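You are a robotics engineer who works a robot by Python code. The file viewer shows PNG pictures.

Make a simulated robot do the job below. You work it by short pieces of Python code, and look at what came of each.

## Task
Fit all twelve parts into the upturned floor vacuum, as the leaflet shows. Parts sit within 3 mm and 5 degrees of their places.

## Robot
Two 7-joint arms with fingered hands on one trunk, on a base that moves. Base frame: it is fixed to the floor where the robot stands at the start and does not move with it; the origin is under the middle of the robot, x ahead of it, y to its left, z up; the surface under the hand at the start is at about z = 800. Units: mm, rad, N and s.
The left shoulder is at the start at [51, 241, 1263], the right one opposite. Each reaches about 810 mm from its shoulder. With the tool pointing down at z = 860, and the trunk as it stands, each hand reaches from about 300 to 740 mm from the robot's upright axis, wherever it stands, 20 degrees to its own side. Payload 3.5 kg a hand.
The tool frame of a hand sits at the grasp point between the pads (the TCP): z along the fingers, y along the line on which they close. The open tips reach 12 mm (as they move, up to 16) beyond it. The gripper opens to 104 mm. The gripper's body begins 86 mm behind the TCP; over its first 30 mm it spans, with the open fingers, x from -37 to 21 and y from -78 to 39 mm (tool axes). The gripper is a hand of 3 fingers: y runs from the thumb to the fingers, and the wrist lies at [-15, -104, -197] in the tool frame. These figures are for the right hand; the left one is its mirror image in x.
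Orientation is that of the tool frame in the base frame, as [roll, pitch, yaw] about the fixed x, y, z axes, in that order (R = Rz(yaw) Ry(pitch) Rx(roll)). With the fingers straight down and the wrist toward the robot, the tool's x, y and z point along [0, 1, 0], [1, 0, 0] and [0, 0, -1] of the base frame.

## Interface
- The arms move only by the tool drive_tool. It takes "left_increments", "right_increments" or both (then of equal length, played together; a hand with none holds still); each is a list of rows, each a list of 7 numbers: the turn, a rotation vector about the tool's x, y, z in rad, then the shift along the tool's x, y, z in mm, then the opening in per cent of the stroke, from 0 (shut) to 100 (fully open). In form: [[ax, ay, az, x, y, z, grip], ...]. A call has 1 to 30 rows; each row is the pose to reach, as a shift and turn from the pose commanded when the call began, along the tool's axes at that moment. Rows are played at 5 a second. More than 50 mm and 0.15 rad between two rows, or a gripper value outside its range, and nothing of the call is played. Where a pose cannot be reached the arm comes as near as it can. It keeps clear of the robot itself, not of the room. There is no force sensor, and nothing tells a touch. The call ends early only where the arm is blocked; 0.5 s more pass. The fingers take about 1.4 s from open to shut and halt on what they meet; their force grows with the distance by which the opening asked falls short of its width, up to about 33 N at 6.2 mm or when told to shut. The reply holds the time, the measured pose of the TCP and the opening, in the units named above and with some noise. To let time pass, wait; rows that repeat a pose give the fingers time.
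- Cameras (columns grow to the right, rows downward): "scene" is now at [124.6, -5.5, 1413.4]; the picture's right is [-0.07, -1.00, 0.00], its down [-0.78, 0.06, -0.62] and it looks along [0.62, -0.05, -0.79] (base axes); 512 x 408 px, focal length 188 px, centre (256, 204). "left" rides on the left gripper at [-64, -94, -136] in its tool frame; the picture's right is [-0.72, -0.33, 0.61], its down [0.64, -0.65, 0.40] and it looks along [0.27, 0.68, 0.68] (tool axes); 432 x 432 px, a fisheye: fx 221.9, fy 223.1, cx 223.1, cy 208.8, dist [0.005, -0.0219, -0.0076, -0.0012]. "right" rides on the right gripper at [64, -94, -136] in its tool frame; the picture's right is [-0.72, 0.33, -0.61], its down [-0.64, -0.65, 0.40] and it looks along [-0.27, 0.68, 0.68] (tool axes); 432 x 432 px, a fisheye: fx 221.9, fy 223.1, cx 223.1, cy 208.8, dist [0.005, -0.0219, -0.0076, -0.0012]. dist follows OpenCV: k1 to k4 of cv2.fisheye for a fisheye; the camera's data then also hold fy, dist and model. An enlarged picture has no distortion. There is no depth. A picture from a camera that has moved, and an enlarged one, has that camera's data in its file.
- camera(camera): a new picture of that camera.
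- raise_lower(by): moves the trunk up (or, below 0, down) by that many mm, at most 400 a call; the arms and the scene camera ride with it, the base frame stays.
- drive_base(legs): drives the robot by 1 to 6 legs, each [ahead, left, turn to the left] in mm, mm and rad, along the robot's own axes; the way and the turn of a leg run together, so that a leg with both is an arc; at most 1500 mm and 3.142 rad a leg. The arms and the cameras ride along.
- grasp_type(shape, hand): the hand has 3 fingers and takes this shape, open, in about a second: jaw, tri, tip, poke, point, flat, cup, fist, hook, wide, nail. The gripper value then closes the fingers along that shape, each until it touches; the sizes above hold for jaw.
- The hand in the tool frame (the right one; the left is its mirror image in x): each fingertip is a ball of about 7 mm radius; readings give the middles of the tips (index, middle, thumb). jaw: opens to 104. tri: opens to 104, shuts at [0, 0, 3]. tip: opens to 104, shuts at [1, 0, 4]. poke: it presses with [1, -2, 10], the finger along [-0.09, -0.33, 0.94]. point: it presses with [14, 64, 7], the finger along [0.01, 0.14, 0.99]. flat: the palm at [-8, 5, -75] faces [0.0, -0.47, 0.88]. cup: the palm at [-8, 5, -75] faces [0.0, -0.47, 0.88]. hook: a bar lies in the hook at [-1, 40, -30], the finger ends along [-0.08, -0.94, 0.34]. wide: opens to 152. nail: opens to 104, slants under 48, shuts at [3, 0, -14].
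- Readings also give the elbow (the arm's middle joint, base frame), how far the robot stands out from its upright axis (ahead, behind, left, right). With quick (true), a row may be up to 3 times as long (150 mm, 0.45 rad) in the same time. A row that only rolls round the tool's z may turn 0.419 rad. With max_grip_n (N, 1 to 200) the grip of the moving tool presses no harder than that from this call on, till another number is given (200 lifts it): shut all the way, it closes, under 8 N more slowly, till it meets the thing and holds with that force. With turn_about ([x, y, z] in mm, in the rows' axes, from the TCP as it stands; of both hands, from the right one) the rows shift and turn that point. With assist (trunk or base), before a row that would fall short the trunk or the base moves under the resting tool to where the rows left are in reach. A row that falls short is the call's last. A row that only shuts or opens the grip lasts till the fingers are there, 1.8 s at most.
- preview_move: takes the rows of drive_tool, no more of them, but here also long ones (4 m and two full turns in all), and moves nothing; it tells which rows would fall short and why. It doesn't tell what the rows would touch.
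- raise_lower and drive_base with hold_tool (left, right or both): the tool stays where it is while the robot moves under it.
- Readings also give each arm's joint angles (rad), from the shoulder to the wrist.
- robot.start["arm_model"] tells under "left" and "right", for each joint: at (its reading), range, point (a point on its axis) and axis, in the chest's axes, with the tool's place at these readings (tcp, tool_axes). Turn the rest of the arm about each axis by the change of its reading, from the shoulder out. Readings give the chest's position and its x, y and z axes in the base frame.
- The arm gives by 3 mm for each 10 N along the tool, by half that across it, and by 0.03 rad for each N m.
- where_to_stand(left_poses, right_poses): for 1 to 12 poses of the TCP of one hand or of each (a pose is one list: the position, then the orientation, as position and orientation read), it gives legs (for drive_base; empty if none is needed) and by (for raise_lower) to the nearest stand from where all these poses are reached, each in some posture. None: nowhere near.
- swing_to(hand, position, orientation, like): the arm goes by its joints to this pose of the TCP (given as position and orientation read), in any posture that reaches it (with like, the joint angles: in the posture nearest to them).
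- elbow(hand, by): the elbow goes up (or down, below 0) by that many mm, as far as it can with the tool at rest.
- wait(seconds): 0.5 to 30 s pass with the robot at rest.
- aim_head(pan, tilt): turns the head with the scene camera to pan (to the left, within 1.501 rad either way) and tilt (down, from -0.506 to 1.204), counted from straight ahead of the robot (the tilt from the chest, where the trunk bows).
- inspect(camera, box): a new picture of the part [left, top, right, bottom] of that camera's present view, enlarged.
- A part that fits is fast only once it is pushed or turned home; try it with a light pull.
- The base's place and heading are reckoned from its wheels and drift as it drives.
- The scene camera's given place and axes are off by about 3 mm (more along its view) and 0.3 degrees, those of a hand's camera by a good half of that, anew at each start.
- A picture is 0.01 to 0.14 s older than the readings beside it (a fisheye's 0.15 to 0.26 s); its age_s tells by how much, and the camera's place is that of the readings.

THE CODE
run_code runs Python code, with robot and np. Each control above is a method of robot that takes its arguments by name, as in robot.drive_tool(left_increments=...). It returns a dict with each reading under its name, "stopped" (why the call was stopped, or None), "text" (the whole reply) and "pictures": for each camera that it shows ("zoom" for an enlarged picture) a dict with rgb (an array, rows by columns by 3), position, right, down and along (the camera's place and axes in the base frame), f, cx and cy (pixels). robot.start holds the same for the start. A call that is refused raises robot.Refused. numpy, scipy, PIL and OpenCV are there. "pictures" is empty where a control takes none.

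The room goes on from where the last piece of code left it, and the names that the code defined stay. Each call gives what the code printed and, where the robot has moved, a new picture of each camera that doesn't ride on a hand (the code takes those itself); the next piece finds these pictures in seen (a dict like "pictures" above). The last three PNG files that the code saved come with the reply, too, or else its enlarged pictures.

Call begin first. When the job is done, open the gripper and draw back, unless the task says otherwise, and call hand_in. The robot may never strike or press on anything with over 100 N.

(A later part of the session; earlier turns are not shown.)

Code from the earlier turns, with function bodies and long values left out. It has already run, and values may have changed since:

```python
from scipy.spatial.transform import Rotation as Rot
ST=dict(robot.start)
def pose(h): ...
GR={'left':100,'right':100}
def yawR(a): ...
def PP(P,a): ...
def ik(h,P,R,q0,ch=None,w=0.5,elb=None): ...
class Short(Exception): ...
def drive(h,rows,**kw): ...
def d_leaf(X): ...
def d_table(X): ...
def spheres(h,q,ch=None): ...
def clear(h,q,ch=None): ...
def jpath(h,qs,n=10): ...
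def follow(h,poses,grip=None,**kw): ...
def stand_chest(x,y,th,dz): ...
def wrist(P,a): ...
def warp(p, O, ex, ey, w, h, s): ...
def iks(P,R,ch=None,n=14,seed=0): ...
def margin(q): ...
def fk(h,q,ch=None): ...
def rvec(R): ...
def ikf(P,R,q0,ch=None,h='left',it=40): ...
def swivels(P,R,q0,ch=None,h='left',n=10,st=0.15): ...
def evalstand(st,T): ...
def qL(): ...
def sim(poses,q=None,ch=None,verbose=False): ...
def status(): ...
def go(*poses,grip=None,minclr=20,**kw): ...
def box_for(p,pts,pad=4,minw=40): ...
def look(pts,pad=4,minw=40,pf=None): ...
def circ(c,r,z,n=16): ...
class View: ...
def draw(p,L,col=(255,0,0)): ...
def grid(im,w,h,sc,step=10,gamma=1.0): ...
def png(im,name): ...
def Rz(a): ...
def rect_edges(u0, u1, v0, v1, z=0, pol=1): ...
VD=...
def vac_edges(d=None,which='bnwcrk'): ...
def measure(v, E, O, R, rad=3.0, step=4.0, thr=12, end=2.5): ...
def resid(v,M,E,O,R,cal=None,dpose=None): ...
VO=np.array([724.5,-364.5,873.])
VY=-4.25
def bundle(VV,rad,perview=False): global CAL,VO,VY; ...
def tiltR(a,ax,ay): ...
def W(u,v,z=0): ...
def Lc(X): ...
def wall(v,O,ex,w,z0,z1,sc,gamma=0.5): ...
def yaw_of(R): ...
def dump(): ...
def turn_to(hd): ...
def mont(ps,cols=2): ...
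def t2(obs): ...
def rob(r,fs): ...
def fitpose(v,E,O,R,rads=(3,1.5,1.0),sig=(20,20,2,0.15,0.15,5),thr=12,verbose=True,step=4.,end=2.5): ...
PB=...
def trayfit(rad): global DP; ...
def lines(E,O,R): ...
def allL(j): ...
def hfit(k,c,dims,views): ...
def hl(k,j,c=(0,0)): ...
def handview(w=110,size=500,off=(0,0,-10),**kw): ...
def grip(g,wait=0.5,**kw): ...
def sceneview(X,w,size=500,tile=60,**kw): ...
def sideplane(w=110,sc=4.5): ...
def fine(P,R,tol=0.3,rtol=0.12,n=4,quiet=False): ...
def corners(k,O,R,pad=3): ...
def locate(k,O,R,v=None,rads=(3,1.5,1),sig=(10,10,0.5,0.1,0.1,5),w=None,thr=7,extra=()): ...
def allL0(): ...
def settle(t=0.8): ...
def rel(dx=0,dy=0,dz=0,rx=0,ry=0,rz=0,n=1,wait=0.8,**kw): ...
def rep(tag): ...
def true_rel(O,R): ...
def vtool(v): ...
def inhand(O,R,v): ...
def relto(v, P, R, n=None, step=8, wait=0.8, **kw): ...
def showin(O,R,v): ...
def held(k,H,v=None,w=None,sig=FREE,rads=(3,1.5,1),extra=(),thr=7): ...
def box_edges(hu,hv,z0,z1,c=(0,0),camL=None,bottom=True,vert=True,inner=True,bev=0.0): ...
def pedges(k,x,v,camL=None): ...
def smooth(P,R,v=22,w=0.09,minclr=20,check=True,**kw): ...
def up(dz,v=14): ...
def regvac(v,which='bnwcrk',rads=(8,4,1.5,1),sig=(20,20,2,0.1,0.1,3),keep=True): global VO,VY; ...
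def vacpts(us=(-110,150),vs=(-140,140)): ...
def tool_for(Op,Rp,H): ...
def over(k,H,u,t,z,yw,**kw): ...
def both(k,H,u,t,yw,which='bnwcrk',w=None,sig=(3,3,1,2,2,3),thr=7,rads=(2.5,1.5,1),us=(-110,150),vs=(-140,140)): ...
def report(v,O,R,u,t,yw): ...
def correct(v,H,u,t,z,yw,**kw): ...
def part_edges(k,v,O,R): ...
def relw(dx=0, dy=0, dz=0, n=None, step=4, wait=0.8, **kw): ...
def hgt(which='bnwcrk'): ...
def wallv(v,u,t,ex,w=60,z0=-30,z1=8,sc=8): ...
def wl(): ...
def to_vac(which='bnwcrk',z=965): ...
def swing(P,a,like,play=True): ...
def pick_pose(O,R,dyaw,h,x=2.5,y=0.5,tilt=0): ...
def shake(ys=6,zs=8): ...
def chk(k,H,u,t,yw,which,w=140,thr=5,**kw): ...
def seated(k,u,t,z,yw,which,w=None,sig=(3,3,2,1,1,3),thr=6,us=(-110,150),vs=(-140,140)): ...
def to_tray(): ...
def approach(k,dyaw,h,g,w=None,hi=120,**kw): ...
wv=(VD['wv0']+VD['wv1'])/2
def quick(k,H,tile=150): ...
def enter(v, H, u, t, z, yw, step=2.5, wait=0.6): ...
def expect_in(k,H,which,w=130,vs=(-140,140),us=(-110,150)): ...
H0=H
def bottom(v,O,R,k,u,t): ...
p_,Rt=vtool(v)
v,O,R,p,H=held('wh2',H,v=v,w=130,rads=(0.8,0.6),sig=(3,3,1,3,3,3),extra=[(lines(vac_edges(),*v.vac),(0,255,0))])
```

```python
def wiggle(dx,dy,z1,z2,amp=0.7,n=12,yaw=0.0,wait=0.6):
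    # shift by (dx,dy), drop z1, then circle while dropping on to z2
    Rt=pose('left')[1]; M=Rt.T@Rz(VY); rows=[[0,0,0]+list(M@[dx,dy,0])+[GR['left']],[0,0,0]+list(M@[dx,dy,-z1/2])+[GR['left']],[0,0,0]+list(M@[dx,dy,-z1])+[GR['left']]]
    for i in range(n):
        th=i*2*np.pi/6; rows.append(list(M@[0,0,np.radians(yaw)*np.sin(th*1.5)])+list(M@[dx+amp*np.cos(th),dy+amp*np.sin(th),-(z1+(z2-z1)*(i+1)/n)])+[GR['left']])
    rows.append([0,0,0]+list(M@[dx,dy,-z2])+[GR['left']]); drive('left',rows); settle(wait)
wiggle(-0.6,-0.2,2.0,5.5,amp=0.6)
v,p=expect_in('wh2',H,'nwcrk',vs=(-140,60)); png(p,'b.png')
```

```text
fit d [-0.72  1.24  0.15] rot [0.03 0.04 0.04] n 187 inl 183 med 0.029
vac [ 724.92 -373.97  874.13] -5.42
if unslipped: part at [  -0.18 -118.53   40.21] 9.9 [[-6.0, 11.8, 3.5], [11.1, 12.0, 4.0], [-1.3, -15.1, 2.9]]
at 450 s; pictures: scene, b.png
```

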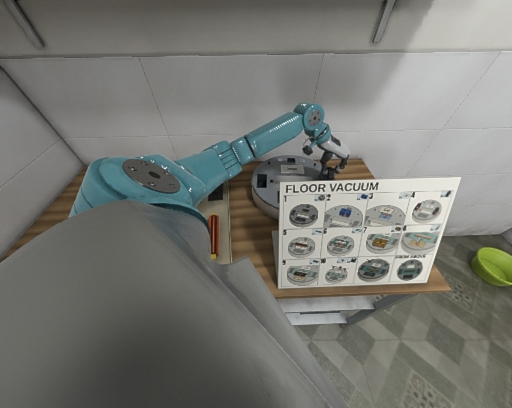

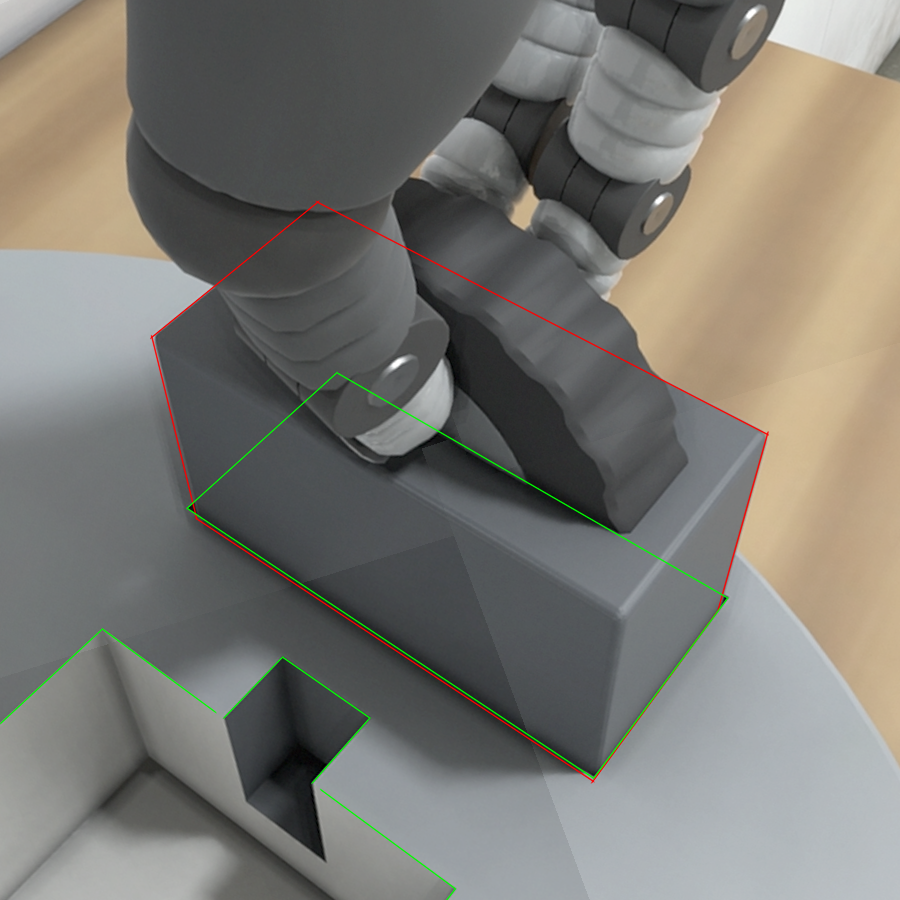

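```python
def topz(k,H,which,vs=(-140,140),us=(-110,150)):
    v=View(); v.add(vacpts(us,vs),200); Ov,Rv=fitpose(v,vac_edges(which=which),VO,Rz(VY),rads=(3,1.5,1),sig=(20,20,3,0.1,0.1,3),verbose=False); v.vac=(Ov,Rv)
    p,Rt=vtool(v); print('part if unslipped',Rv.T@(p+Rt@H[0]-Ov),'TCP',Rv.T@(p-Ov),'vac',Ov[:2],ST['left_opening'],ST['left_fingertips']); return v
for d in(15,15,8,4,4,4):
    relw(dz=-d,step=3); v=topz('wh2',H,'nwcrk',vs=(-140,60))
v,p=expect_in('wh2',H,'nwcrk',vs=(-140,60)); png(p,'a.png')
```

```text
part if unslipped [  -0.34 -118.42   25.47] TCP [  -2.75 -118.08   41.04] vac [ 724.54 -374.38] 9.9 [[-6.0, 11.8, 3.5], [11.1, 12.0, 4.0], [-1.3, -15.1, 2.9]]
part if unslipped [   0.08 -118.78   13.76] TCP [  -2.33 -118.41   29.32] vac [ 726.57 -374.78] 10.0 [[-6.0, 11.8, 3.5], [11.1, 12.0, 4.0], [-1.3, -15.1, 2.9]]
part if unslipped [   0.06 -120.3    11.24] TCP [  -2.4  -119.82   26.79] vac [ 724.92 -374.65] 11.6 [[-5.7, 10.3, 4.0], [11.1, 12.0, 4.0], [-0.4, -14.7, 3.3]]
part if unslipped [  -0.06 -120.23    5.52] TCP [  -2.52 -119.78   21.08] vac [ 724.93 -374.34] 12.9 [[-5.7, 10.3, 4.0], [11.1, 12.0, 4.0], [-0.1, -15.4, 2.0]]
part if unslipped [  -0.08 -119.65    1.99] TCP [  -2.55 -119.17   17.54] vac [ 724.57 -373.71] 13.0 [[-5.7, 10.3, 4.0], [11.1, 12.0, 4.0], [-0.1, -15.4, 2.0]]
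part if unslipped [   0.11 -119.62   -2.05] TCP [  -2.35 -119.16   13.51] vac [ 725.25 -374.44] 13.2 [[-5.7, 10.3, 4.0], [11.9, 12.1, 3.8], [-0.7, -14.9, 1.6]]
fit d [ 0.32 -0.52 -0.84] rot [-0.01  0.07 -0.06] n 190 inl 189 med 0.038
vac [ 725.24 -374.49  873.14] -5.48
if unslipped: part at [   0.1  -119.57   -2.1 ] 13.2 [[-5.7, 10.3, 4.0], [11.9, 12.1, 3.8], [-0.7, -14.9, 1.6]]
at 461 s; pictures: scene, a.png
```

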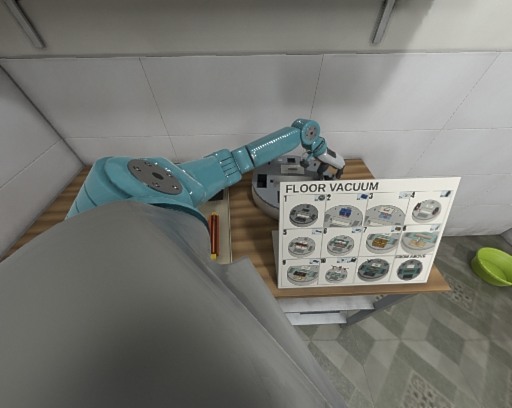

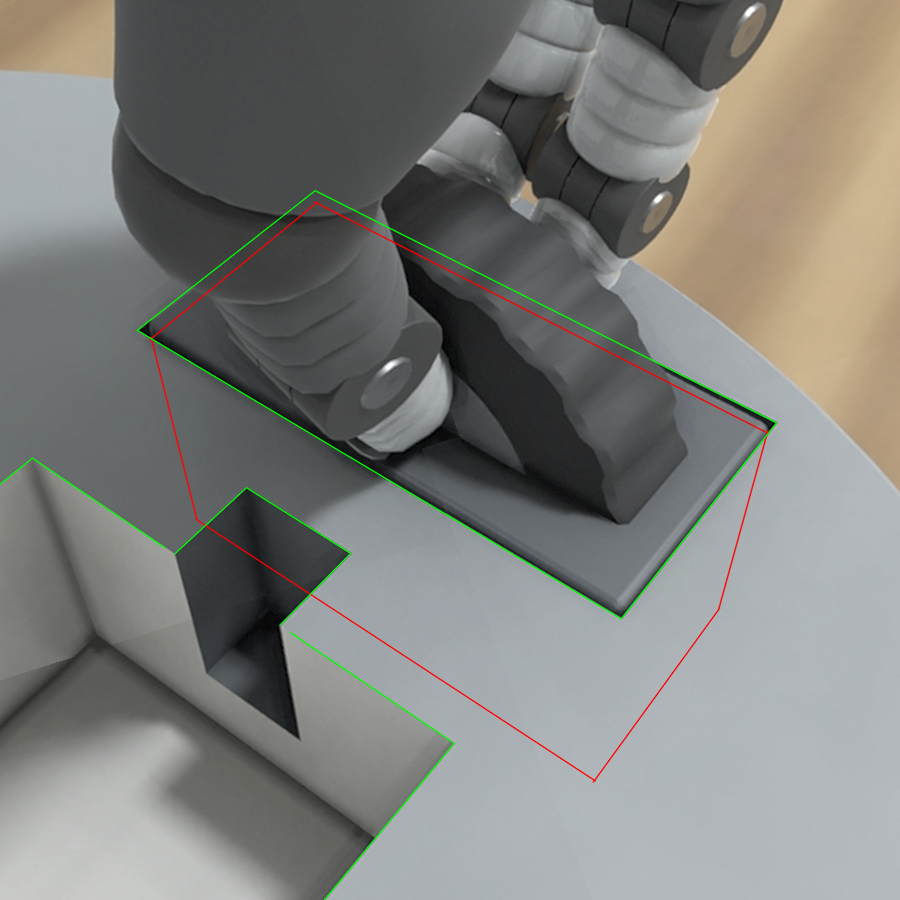

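```python
relw(dz=-3); v=topz('wh2',H,'nwcrk',vs=(-140,60))
relw(dz=6,step=3); v=topz('wh2',H,'nwcrk',vs=(-140,60))
relw(dz=4,step=3); v=topz('wh2',H,'nwcrk',vs=(-140,60))
v,p=expect_in('wh2',H,'nwcrk',vs=(-140,60)); png(p,'a.png')
relw(dz=3,step=1.5); v=topz('wh2',H,'nwcrk',vs=(-140,60))
relw(dz=2,step=1.5); v,p=expect_in('wh2',H,'nwcrk',vs=(-140,60)); png(p,'b.png')
```

```text
part if unslipped [   0.49 -119.82   -4.38] TCP [  -1.96 -119.37   11.17] vac [ 724.94 -373.89] 13.2 [[-5.7, 10.3, 4.0], [11.8, 11.1, 3.0], [-0.7, -14.9, 1.6]]
part if unslipped [   0.52 -119.56   -3.76] TCP [  -1.88 -119.19   11.8 ] vac [ 726.22 -374.65] 12.1 [[-5.6, 11.9, 3.9], [12.5, 12.1, 4.1], [-0.1, -15.3, 3.2]]
part if unslipped [   0.08 -118.93   -2.97] TCP [  -2.32 -118.6    12.6 ] vac [ 725.78 -374.68] 11.4 [[-5.6, 11.9, 3.9], [12.5, 12.1, 4.1], [-0.1, -15.3, 3.2]]
fit d [ 0.52 -0.24 -0.52] rot [-0.01 -0.02  0.06] n 194 inl 193 med 0.033
vac [ 725.76 -374.73  873.47] -5.42
if unslipped: part at [   0.07 -118.87   -3.01] 11.4 [[-5.6, 11.9, 3.9], [12.5, 12.1, 4.1], [-0.1, -15.3, 3.2]]
part if unslipped [   0.01 -118.66   -2.42] TCP [  -2.37 -118.38   13.15] vac [ 724.13 -373.8 ] 11.0 [[-5.6, 11.9, 3.9], [12.5, 12.1, 4.1], [-0.1, -15.3, 3.2]]
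fit d [-0.01  1.89 -0.05] rot [0.02 0.07 0.01] n 194 inl 194 med 0.027
vac [ 725.75 -372.85  873.94] -5.4
if unslipped: part at [  -0.27 -118.44   -2.05] 10.8 [[-4.8, 11.8, 4.6], [12.5, 12.1, 4.1], [-0.1, -15.3, 3.2]]
at 469 s; pictures: scene, a.png, b.png
```

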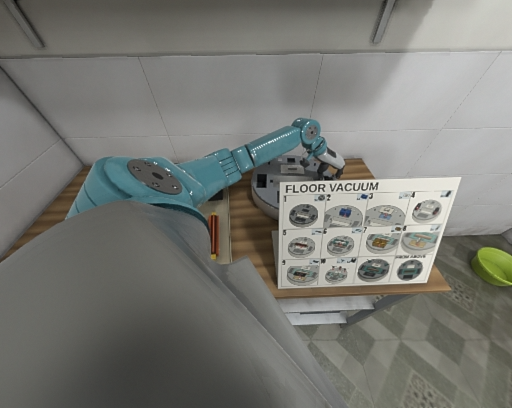

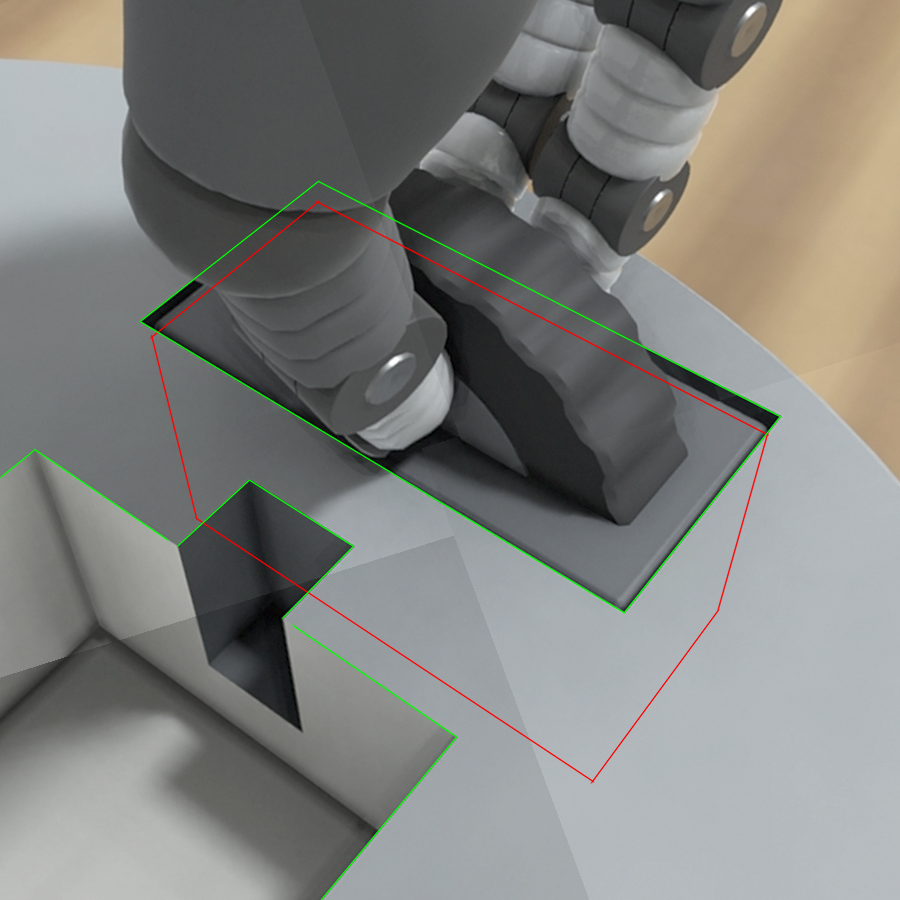

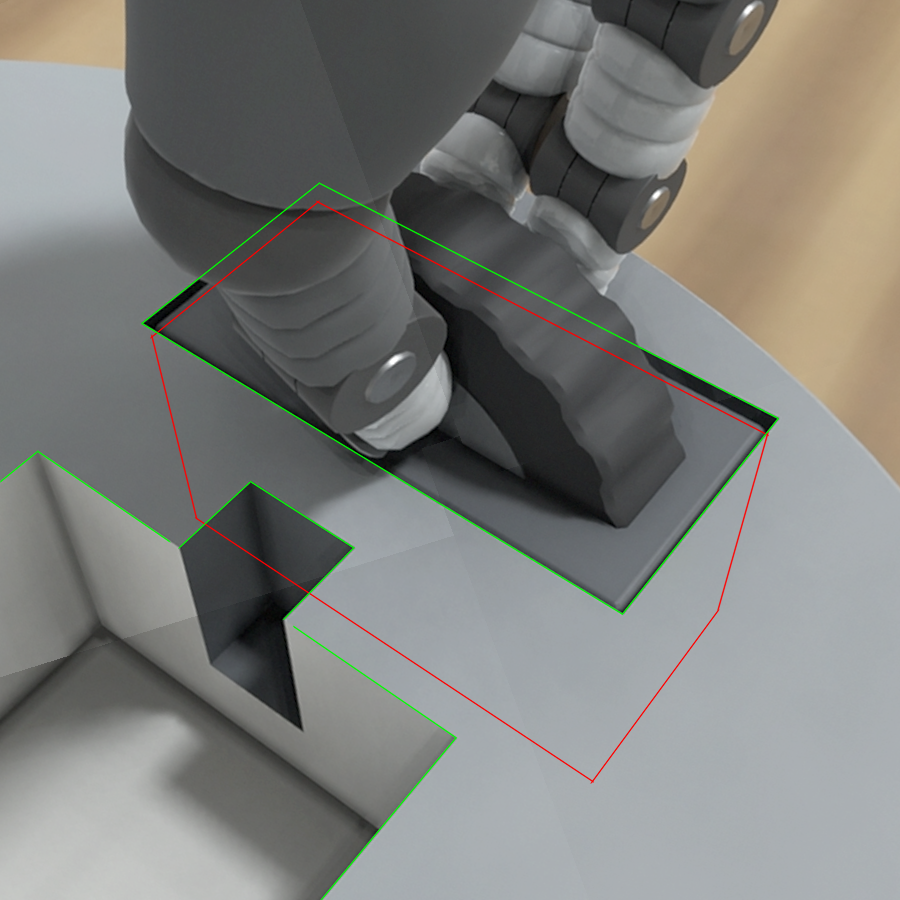

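```python
relw(dz=-15,step=3); v=topz('wh2',H,'nwcrk',vs=(-140,60))
relw(dz=-3,step=3); v=topz('wh2',H,'nwcrk',vs=(-140,60))
relw(dz=12,step=4); v=topz('wh2',H,'nwcrk',vs=(-140,60))
grip(35); relw(dz=45,step=9)
v=View(); v.add(corners('wh2',W(0,-wv,0),Rz(VY-90)),90); v.add(vacpts(),150); regvac(v,'nwcrk',rads=(3,1.5,1))
png(v.persp(W(0,-wv,0),130,900,gamma=0.6),'a.png')
png(np.hstack([wallv(v,-20,-VD['wv1'],(-1,0,0),z0=-15),wallv(v,VD['wu'],-wv,(0,-1,0),z0=-15)]),'b.png')
```

```text
part if unslipped [   0.23 -119.44   -4.09] TCP [  -2.23 -119.     11.47] vac [ 725.16 -375.29] 12.7 [[-5.4, 10.9, 3.9], [11.2, 12.0, 5.0], [-0.1, -15.3, 3.2]]
part if unslipped [   0.38 -119.73   -4.52] TCP [  -2.08 -119.28   11.03] vac [ 725.04 -375.16] 13.3 [[-5.4, 10.9, 3.9], [11.2, 12.0, 5.0], [0.2, -14.5, 2.5]]
part if unslipped [   0.13 -119.36   -3.42] TCP [  -2.25 -119.02   12.15] vac [ 723.98 -374.74] 13.0 [[-5.4, 12.1, 3.9], [11.2, 12.0, 5.0], [0.2, -14.5, 2.5]]
grip 35 open 37.0 [[-6.4, 24.5, 3.8], [10.6, 25.3, 3.9], [-0.4, -27.4, 2.4]]
fit d [-0.63 -1.9  -0.35] rot [ 0.02  0.02 -0.16] n 213 inl 212 med 0.031
vac [ 725.13 -374.75  873.63] -5.57
at 479 s; pictures: scene, a.png, b.png
```

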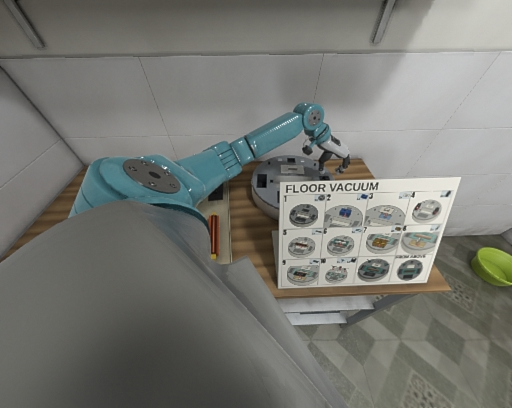

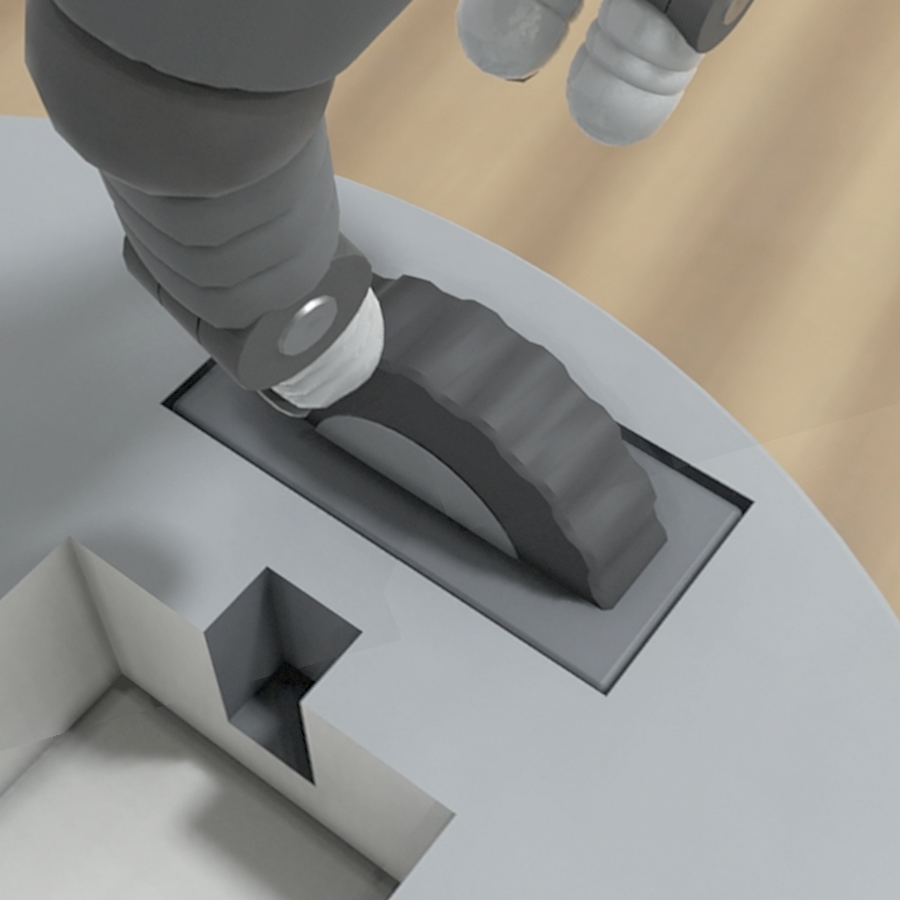

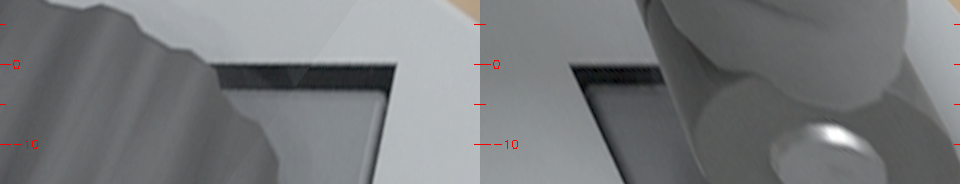

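```python
to_tray()
v,O,R,p=approach('wh1',0,50,32,w=170); png(p,'a.png')
```

```text
TCP [ 712.7 -491.8  960.9] yaw -96.36 tilt [ 5.08 -4.14] open 34.9 | q [ 0.99  0.81 -0.46  1.35  1.2  -1.26 -0.51] elb [601.1, -138.2, 1071.7] clr [102.88 144.3  163.28]
TCP [ 699.4 -202.   964.3] yaw -50.01 tilt [0.15 0.08] open 34.9 | q [-0.44  0.92  0.9   2.19  1.07 -1.41  0.22] elb [510.2, 103.0, 1046.5] clr [118.56 151.89 198.7 ]
base [86.5, -152.2, -0.435] None
TCP [620.3 152.7 965.5] yaw -15.52 tilt [0.06 0.1 ] open 34.9 | q [-0.44  0.92  0.9   2.19  1.07 -1.41  0.22] elb [292.5, 299.9, 1048.0] clr [380.23 150.81 259.05]
grip 32 open 31.6 [[-5.4, 22.7, 3.7], [10.7, 23.8, 4.5], [0.4, -23.9, 3.0]]
TCP [598.6 155.1 968.2] yaw 5.05 tilt [ 0.22 -0.1 ] open 31.6 | q [-0.43  0.88  0.87  2.36  0.83 -1.58  0.64] elb [281.3, 294.2, 1035.5] clr [347.68 153.38 278.33]
TCP [597.5 153.8 899.2] yaw 4.77 tilt [-0.38 -0.03] open 31.5 | q [-0.48  0.79  0.7   2.3   0.66 -1.39  0.63] elb [257.9, 284.8, 1018.7] clr [342.37  83.9  278.42]
fit d [-0.65 -0.1  -0.5 ] rot [-0.03  0.01  0.14] n 75 inl 75 med 0.03
wh1 at [598.27 154.38 848.19] yaw 5.21 tilt [0.01 0.03]
in hand [ 2.63  0.62 50.83] z-axis [-0.04 -0.35] x-axis yaw 89.69
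at 492 s; pictures: scene, a.png
```

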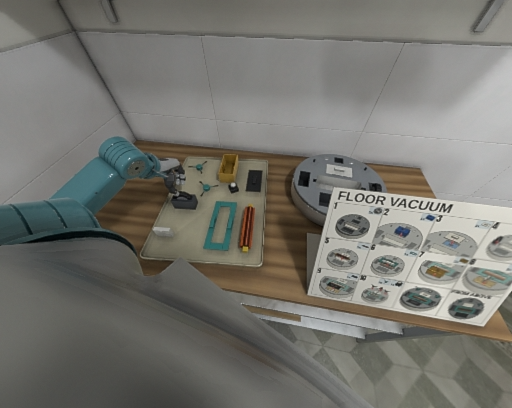

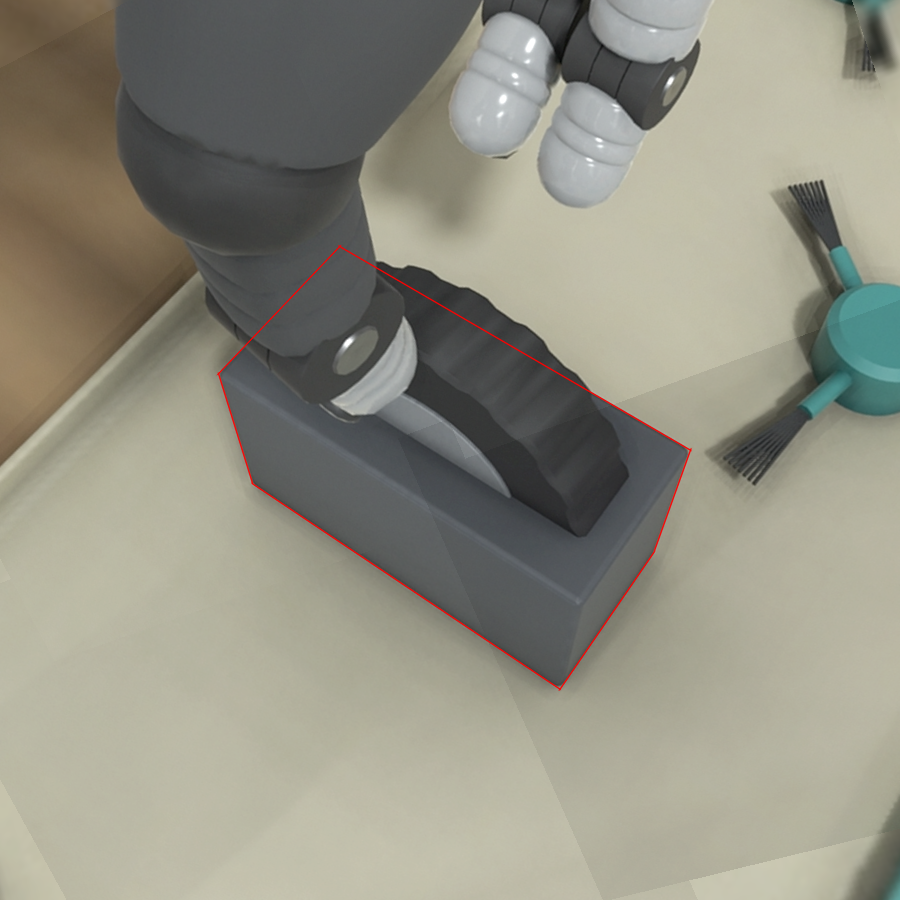

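```python
relto(v,*pick_pose(O,R,0,14,x=1.5,y=0.3,tilt=-2),step=6)
v,O,R,p=locate('wh1',O,R,sig=(3,3,2,0.3,0.3,3),w=130); H=showin(O,R,v)
grip(0,max_grip_n=12,wait=1)
rel(dz=-12,n=5)
v,O,R,p,H=held('wh1',H,w=130)
shake(5,8)
v,O,R,p,H=held('wh1',H,w=130); png(p,'b.png')
```

```text
rel [ 1.11 -0.25 36.86] [-2.36  0.07 -0.31]
fit d [ 0.46  2.1  -0.31] rot [-0.09  0.09 -0.18] n 72 inl 71 med 0.023
wh1 at [598.74 156.48 847.88] yaw 5.03 tilt [0.1  0.12]
in hand [ 2.19  0.84 13.66] z-axis [0.26 1.94] x-axis yaw 90.19
grip 0 open 10.5 [[-5.5, 12.3, 4.5], [11.1, 13.1, 4.1], [-0.3, -13.8, 2.6]]
fit d [-0.32  0.23 -0.19] rot [-0.38  0.05 -1.27] n 76 inl 74 med 0.016
wh1 at [598.29 154.43 860.07] yaw 3.71 tilt [0.22 0.58]
in hand [ 2.44  0.53 13.84] z-axis [0.63 2.03] x-axis yaw 91.47
10.3 [[-5.5, 12.3, 4.5], [11.1, 13.1, 4.1], [-0.3, -13.8, 2.6]]
fit d [-0.23 -0.48 -0.07] rot [1.23 1.19 3.38] n 77 inl 74 med 0.024
wh1 at [599.27 155.   860.89] yaw 7.13 tilt [ 1.35 -0.61]
in hand [ 1.99  0.26 13.91] z-axis [-0.66  3.1 ] x-axis yaw 88.07
9.4 [[-5.9, 11.5, 5.1], [11.1, 13.1, 4.1], [-0.9, -13.9, 2.9]]
at 505 s; pictures: scene, b.png
```

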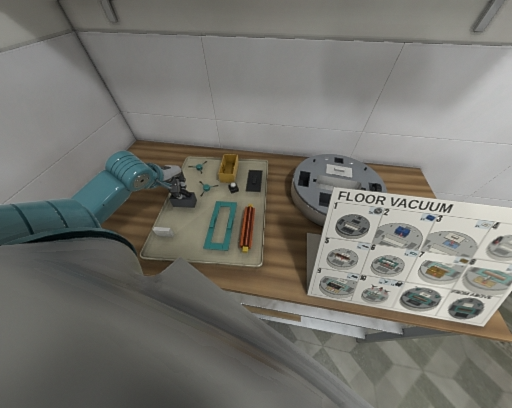

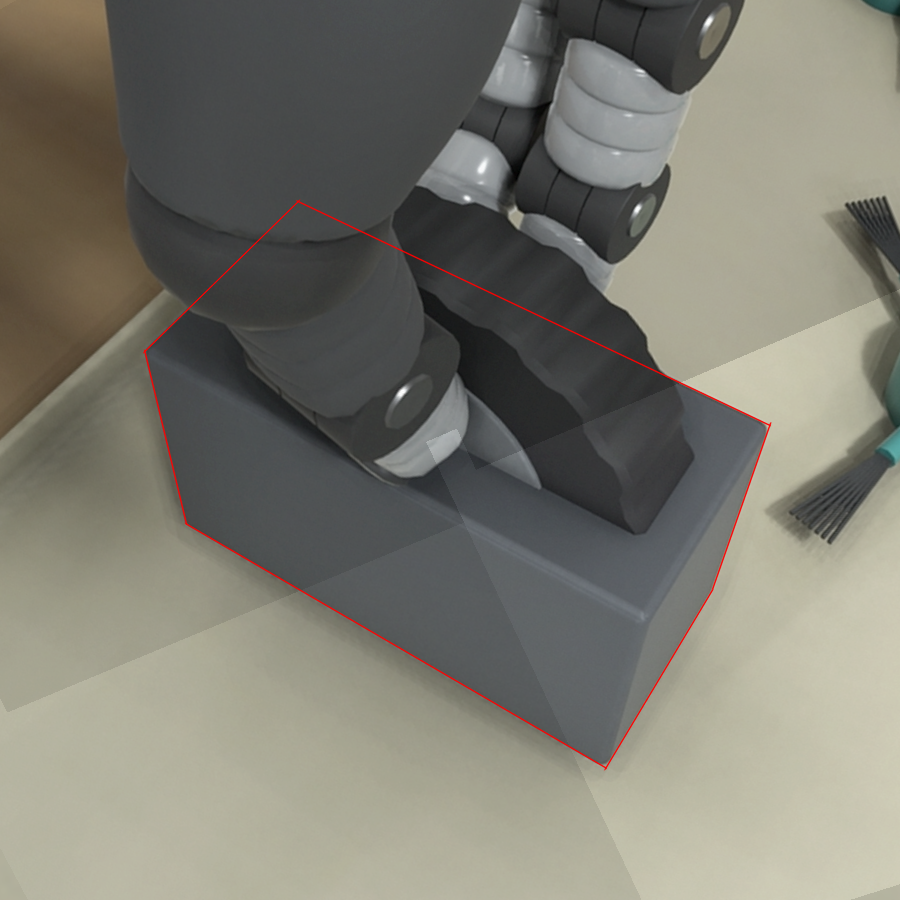

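```python
up(105)
v=to_vac(which='nwcrk',z=980)
v,O,R,p,H=held('wh1',H,w=130)
over('wh1',H,0,wv,85,-90); over('wh1',H,0,wv,52,-90,v=10); settle()
def align(k,H,u,t,z,yw,which,n=3,tol=0.5,rtol=0.7,first=(2.5,1.2,0.7),w=130,thr=7,**kw):
    for i in range(n+1):
        v=View(); p_,Rt=vtool(v); v.add(corners(k,p_+Rt@H[0],Rt@H[1]),90); v.add(vacpts(**kw),150); regvac(v,which,rads=(4,1.5,1))
        v,O,R,p,H=held(k,H,v=v,w=w,rads=first,sig=(3,3,1,3,3,3),thr=thr,extra=[(lines(vac_edges(),*v.vac),(0,255,0))]); e,er=report(v,O,R,u,t,yw)
        eb=v.vac[1].T@(O+R@[0,0,-PB[k][6]]-v.vac[0])-[u,t,0]; print('    bottom',eb)
        if i==n or (np.abs(eb[:2]).max()<tol and np.abs(er).max()<rtol and abs(e[2]-z)<1.5): break
        correct(v,H,u,t,z,yw,wait=0.6)
    return v,p,H,eb
v,p,H,eb=align('wh1',H,0,wv,47,-90,'nwcrk',vs=(-60,140)); png(p,'a.png')
```

```text
TCP [597.  153.1 979. ] yaw 5.11 tilt [1.91 0.23] open 9.5 | q [-0.43  0.88  0.9   2.4   0.82 -1.59  0.66] elb [282.4, 294.4, 1037.5] clr [344.92 161.93 279.57]
TCP [617.6 156.3 979.9] yaw -14.66 tilt [-0.01 -0.17] open 8.4 | q [-0.42  0.93  0.94  2.2   1.09 -1.45  0.24] elb [293.7, 299.1, 1047.6] clr [380.55 165.79 260.82]
base [85.1, -151.3, -1.044] None
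TCP [ 698.7 -201.8  979.2] yaw -49.32 tilt [-0.07 -0.01] open 8.6 | q [-0.43  0.93  0.94  2.2   1.09 -1.45  0.24] elb [513.8, 102.6, 1049.3] clr [121.29 166.15 199.44]
fit d [0.43 2.92 0.76] rot [ 0.01 -0.07 -0.  ] n 280 inl 270 med 0.055
vac [ 725.55 -371.83  874.74] -5.57
fit d [-0.2   0.18  0.05] rot [-1.11  0.12 -2.45] n 75 inl 74 med 0.025
wh1 at [ 700.87 -200.38  966.43] yaw -50.0 tilt [ 1.56 -1.51]
in hand [ 1.95 -0.01 13.85] z-axis [0.05 2.34] x-axis yaw 90.56
9.1 [[-6.3, 10.7, 5.3], [11.0, 13.3, 2.5], [-1.2, -15.1, 2.8]]
TCP [ 734.4 -252.9  973.1] yaw -94.82 tilt [-0.12 -2.15] open 9.2 | q [-0.18  1.22  0.58  1.66  1.69 -1.31 -0.72] elb [576.8, 60.3, 1101.3] clr [189.23 157.7  127.51]
TCP [ 735.4 -252.   939.2] yaw -95.33 tilt [-0.19 -2.09] open 9.2 | q [-0.2   1.2   0.52  1.63  1.7  -1.24 -0.78] elb [572.6, 62.0, 1095.2] clr [191.11 123.02 125.24]
fit d [ 0.12 -1.2  -0.98] rot [ 0.06 -0.04 -0.07] n 210 inl 204 med 0.042
vac [ 725.67 -373.03  873.  ] -5.64
fit d [ 0.24 -0.13 -0.31] rot [ 0.51  0.62 -0.92] n 74 inl 73 med 0.036
wh1 at [ 739.03 -252.8   925.13] yaw -96.83 tilt [ 0.61 -0.77]
in hand [ 2.2   0.08 14.16] z-axis [0.7  2.79] x-axis yaw 91.49
9.0 [[-6.3, 10.7, 5.3], [10.7, 13.3, 3.8], [-1.2, -15.1, 2.8]]
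>>> part offset (u,v) and top height [ 1.51  2.12 52.  ] rot [ 0.64  0.73 -1.19]
    bottom [0.96 2.61 8.42]
rel [-1.71  1.81  5.11] [-0.64  0.77 -1.16]
fit d [-0.18  0.41 -0.69] rot [-0.01 -0.07  0.04] n 213 inl 211 med 0.047
vac [ 725.49 -372.62  873.29] -5.6
fit d [0.15 0.24 0.03] rot [ 0.01  1.46 -0.75] n 71 inl 64 med 0.026
wh1 at [ 736.88 -254.14  920.24] yaw -96.22 tilt [1.32 0.15]
in hand [ 2.34 -0.16 14.12] z-axis [2.16 2.7 ] x-axis yaw 92.23
9.0 [[-6.3, 10.7, 5.3], [10.7, 13.3, 3.8], [-1.2, -15.1, 2.8]]
>>> part offset (u,v) and top height [-0.17  0.12 46.96] rot [-0.28  1.37 -0.62]
    bottom [-1.21 -0.09  3.38]
rel [-0.18  0.21  0.03] [ 0.25  1.41 -0.55]
fit d [-1.02 -0.41 -0.56] rot [-0.08 -0.05 -0.  ] n 215 inl 209 med 0.041
vac [ 724.47 -373.02  873.43] -5.6
fit d [-0.28 -0.19 -0.1 ] rot [ 0.24 -0.87  0.37] n 75 inl 74 med 0.022
wh1 at [ 735.7  -255.17  920.4 ] yaw -95.33 tilt [-0.82 -0.04]
in hand [ 2.06  0.03 14.21] z-axis [1.3 3. ] x-axis yaw 91.87
9.0 [[-6.3, 10.7, 5.3], [10.7, 13.3, 3.8], [-1.2, -15.1, 2.8]]
>>> part offset (u,v) and top height [-0.28 -0.57 47.12] rot [ 0.19 -0.75  0.27]
    bottom [ 0.29 -0.43  3.54]
rel [ 0.49 -0.61  0.08] [-0.17 -0.77  0.22]
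fit d [ 0.78  0.41 -0.47] rot [-0.02 -0.03 -0.03] n 219 inl 210 med 0.033
vac [ 725.25 -372.61  873.51] -5.63
fit d [0.6  0.4  0.36] rot [ 2.53  3.42 -1.68] n 67 inl 56 med 0.077
wh1 at [ 738.01 -253.39  920.21] yaw -97.12 tilt [ 3.1  -2.69]
in hand [ 2.64 -0.39 13.85] z-axis [4.83 5.34] x-axis yaw 93.7
9.0 [[-6.3, 10.7, 5.3], [10.7, 13.3, 3.8], [-1.2, -15.1, 2.8]]
>>> part offset (u,v) and top height [ 1.03  0.98 46.73] rot [ 2.35  3.41 -1.43]
    bottom [-1.54  2.8   3.26]
at 522 s; pictures: scene, a.png
```

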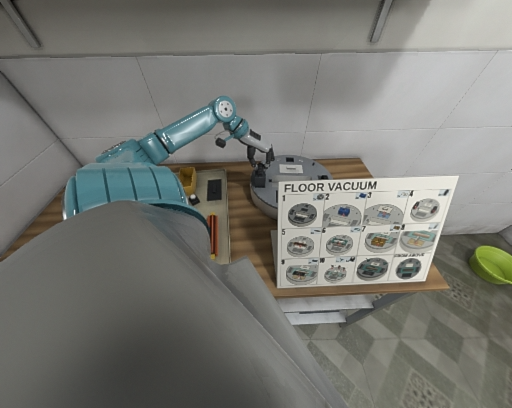

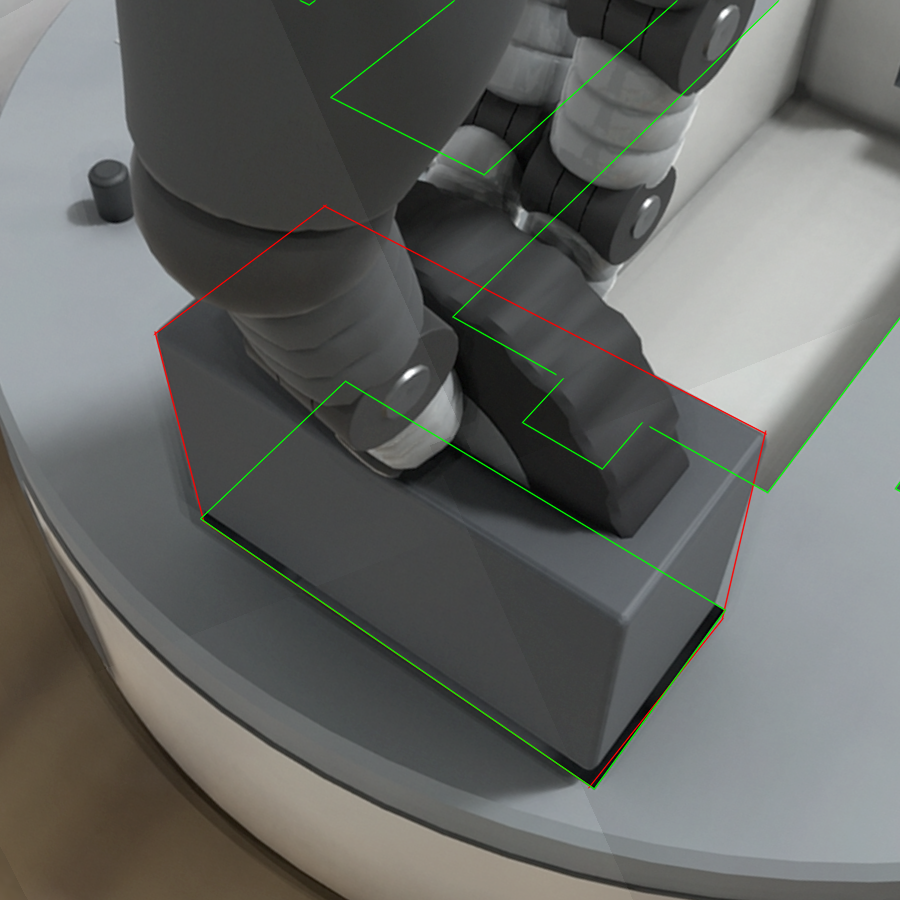

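```python
BOTPOL=[0]
_pe=part_edges
def part_edges(k,v,O,R):
    E=_pe(k,v,O,R)
    if BOTPOL[0]: E=[(a,b,n,BOTPOL[0] if max(a[2],b[2])<-PB[k][6]+1 else p) for a,b,n,p in E]
    return E
BOTPOL[0]=-1
H=(np.array([2.06,0.03,14.21]),Rot.from_rotvec(np.radians([2.35,3.41,-1.43])*0).as_matrix()@H[1])
p_,Rt=vtool(v); Ov,Rv=v.vac
H=(H[0],Rt.T@Rv@Rz(-90))
v,O,R,p,H=held('wh1',H,v=v,w=130,rads=(1.5,0.8,0.6),sig=(3,3,1,3,3,3),extra=[(lines(vac_edges(),*v.vac),(0,255,0))]); report(v,O,R,0,wv,-90); bottom(v,O,R,'wh1',0,wv); png(p,'a.png')
```

```text
fit d [ 0.02 -0.01 -0.03] rot [ 0.09 -0.29  0.27] n 76 inl 75 med 0.022
wh1 at [ 737.43 -253.8   919.83] yaw -95.36 tilt [-0.32 -0.08]
in hand [ 2.08  0.04 14.24] z-axis [1.26 2.95] x-axis yaw 91.87
9.0 [[-6.3, 10.7, 5.3], [10.7, 13.3, 3.8], [-1.2, -15.1, 2.8]]
>>> part offset (u,v) and top height [ 0.49  0.52 46.35] rot [ 0.12 -0.28  0.27]
bottom corners [[-38.5, 18.6, 2.6], [39.8, 19.0, 3.0], [-38.4, -17.8, 2.5], [39.9, -17.4, 2.9]]
at 522 s; pictures: a.png
```

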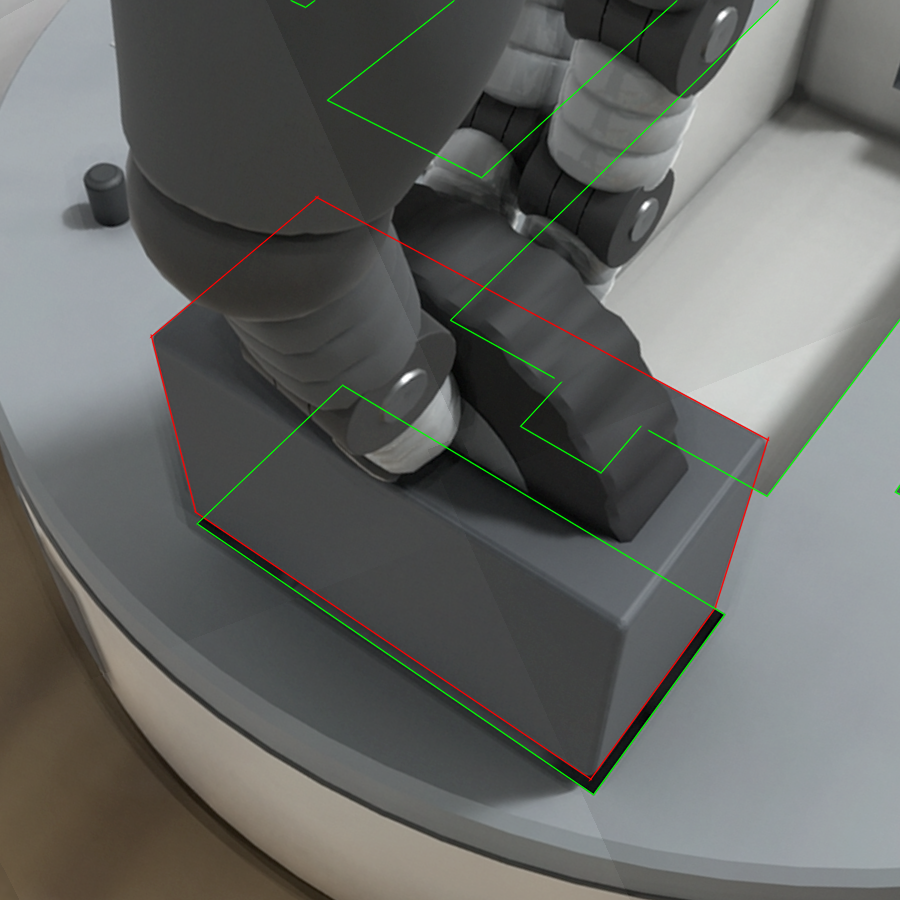

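```python
wiggle(-0.55,-0.55,2.5,6.5,amp=0.6)
v,p=expect_in('wh1',H,'nwcrk',vs=(-60,140)); png(p,'b.png')
```

```text
fit d [0.98 0.09 0.59] rot [ 0.02 -0.07  0.04] n 211 inl 205 med 0.037
vac [ 726.23 -372.52  874.57] -5.59
if unslipped: part at [  0.37 118.67  40.81] 9.0 [[-6.3, 10.7, 5.3], [10.7, 13.3, 3.8], [-0.1, -15.4, 3.1]]
at 526 s; pictures: scene, b.png
```

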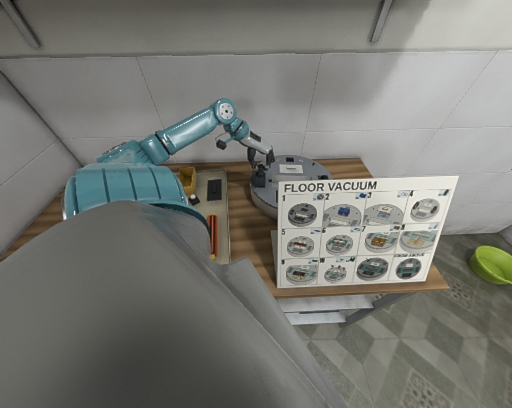

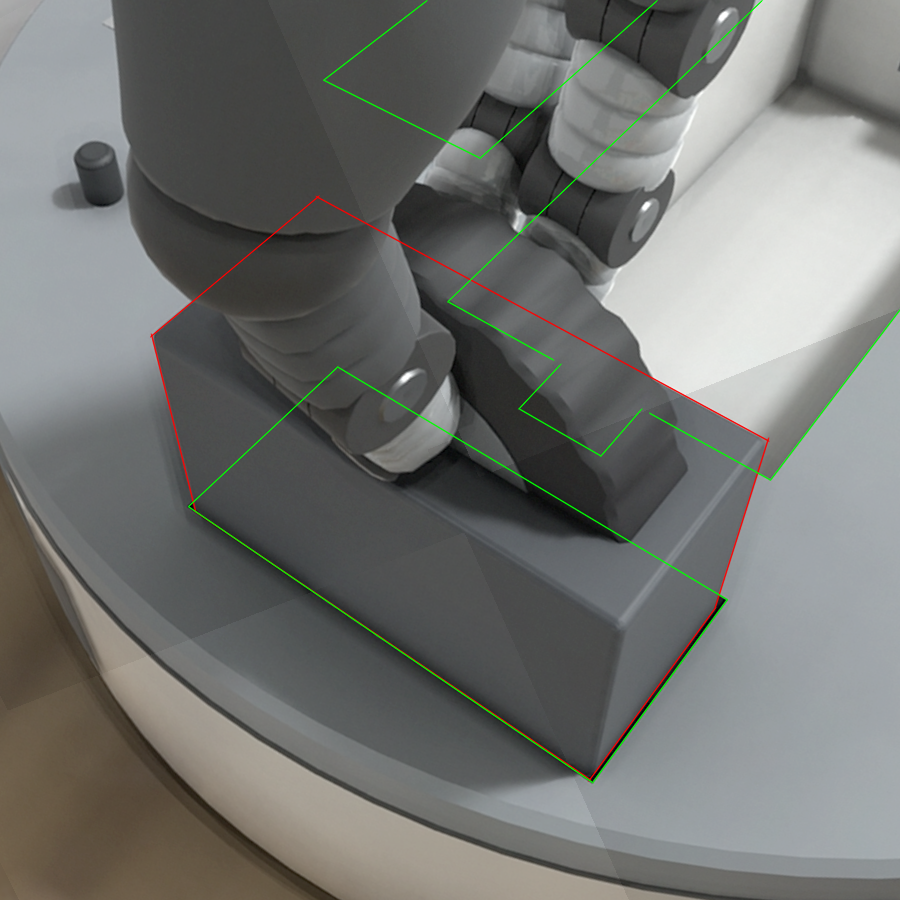

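```python
cmd=40.0
for d in(6,14,8,6,6,6,5):
    relw(dz=-d,step=3); cmd-=d; print('cmd',cmd,end=' '); v=topz('wh1',H,'nwcrk',vs=(-60,140))
    z=(v.vac[1].T@(vtool(v)[0]+vtool(v)[1]@H[0]-v.vac[0]))[2]
    if z-cmd>(4 if cmd>30 else 11): break
v,p=expect_in('wh1',H,'nwcrk',vs=(-60,140)); png(p,'a.png')
```

```text
cmd 34.0 part if unslipped [ -0.12 118.5   34.68] TCP [ -2.59 119.15  48.84] vac [ 725.41 -372.9 ] 9.0 [[-6.3, 10.7, 5.3], [10.7, 13.3, 3.8], [-0.1, -15.4, 3.1]]
cmd 20.0 part if unslipped [  0.05 119.08  21.99] TCP [ -2.43 119.77  36.15] vac [ 724.53 -373.66] 9.0 [[-6.3, 10.7, 5.3], [10.7, 13.3, 3.8], [-0.1, -15.4, 3.1]]
cmd 12.0 part if unslipped [ -0.37 118.42  15.17] TCP [ -2.89 119.1   29.33] vac [ 725.73 -371.8 ] 9.1 [[-6.3, 10.7, 5.3], [10.7, 13.3, 3.8], [-0.1, -15.4, 3.1]]
cmd 6.0 part if unslipped [ -0.04 118.61  12.76] TCP [ -2.56 119.32  26.91] vac [ 725.44 -371.62] 9.4 [[-6.3, 10.7, 5.3], [10.7, 13.3, 3.8], [-1.1, -14.6, 2.4]]
cmd 0.0 part if unslipped [  0.17 118.24   6.55] TCP [ -2.37 118.92  20.7 ] vac [ 726.05 -373.31] 9.1 [[-6.3, 10.7, 5.3], [10.7, 13.3, 3.8], [-1.1, -14.6, 2.4]]
cmd -6.0 part if unslipped [  0.1  118.33   1.59] TCP [ -2.47 119.01  15.74] vac [ 724.81 -372.71] 9.1 [[-6.3, 10.7, 5.3], [10.7, 13.3, 3.8], [-1.1, -14.6, 2.4]]
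cmd -11.0 part if unslipped [  0.59 118.17  -2.78] TCP [ -1.92 118.85  11.38] vac [ 724.07 -372.56] 9.2 [[-6.3, 10.7, 5.3], [10.7, 13.3, 3.8], [-1.1, -14.6, 2.4]]
fit d [-2.18 -0.21 -0.46] rot [-0.04  0.   -0.09] n 233 inl 223 med 0.037
vac [ 724.05 -372.73  873.52] -5.68
if unslipped: part at [  0.46 118.34  -2.9 ] 9.2 [[-6.3, 10.7, 5.3], [10.7, 13.3, 3.8], [-1.1, -14.6, 2.4]]
at 537 s; pictures: scene, a.png
```

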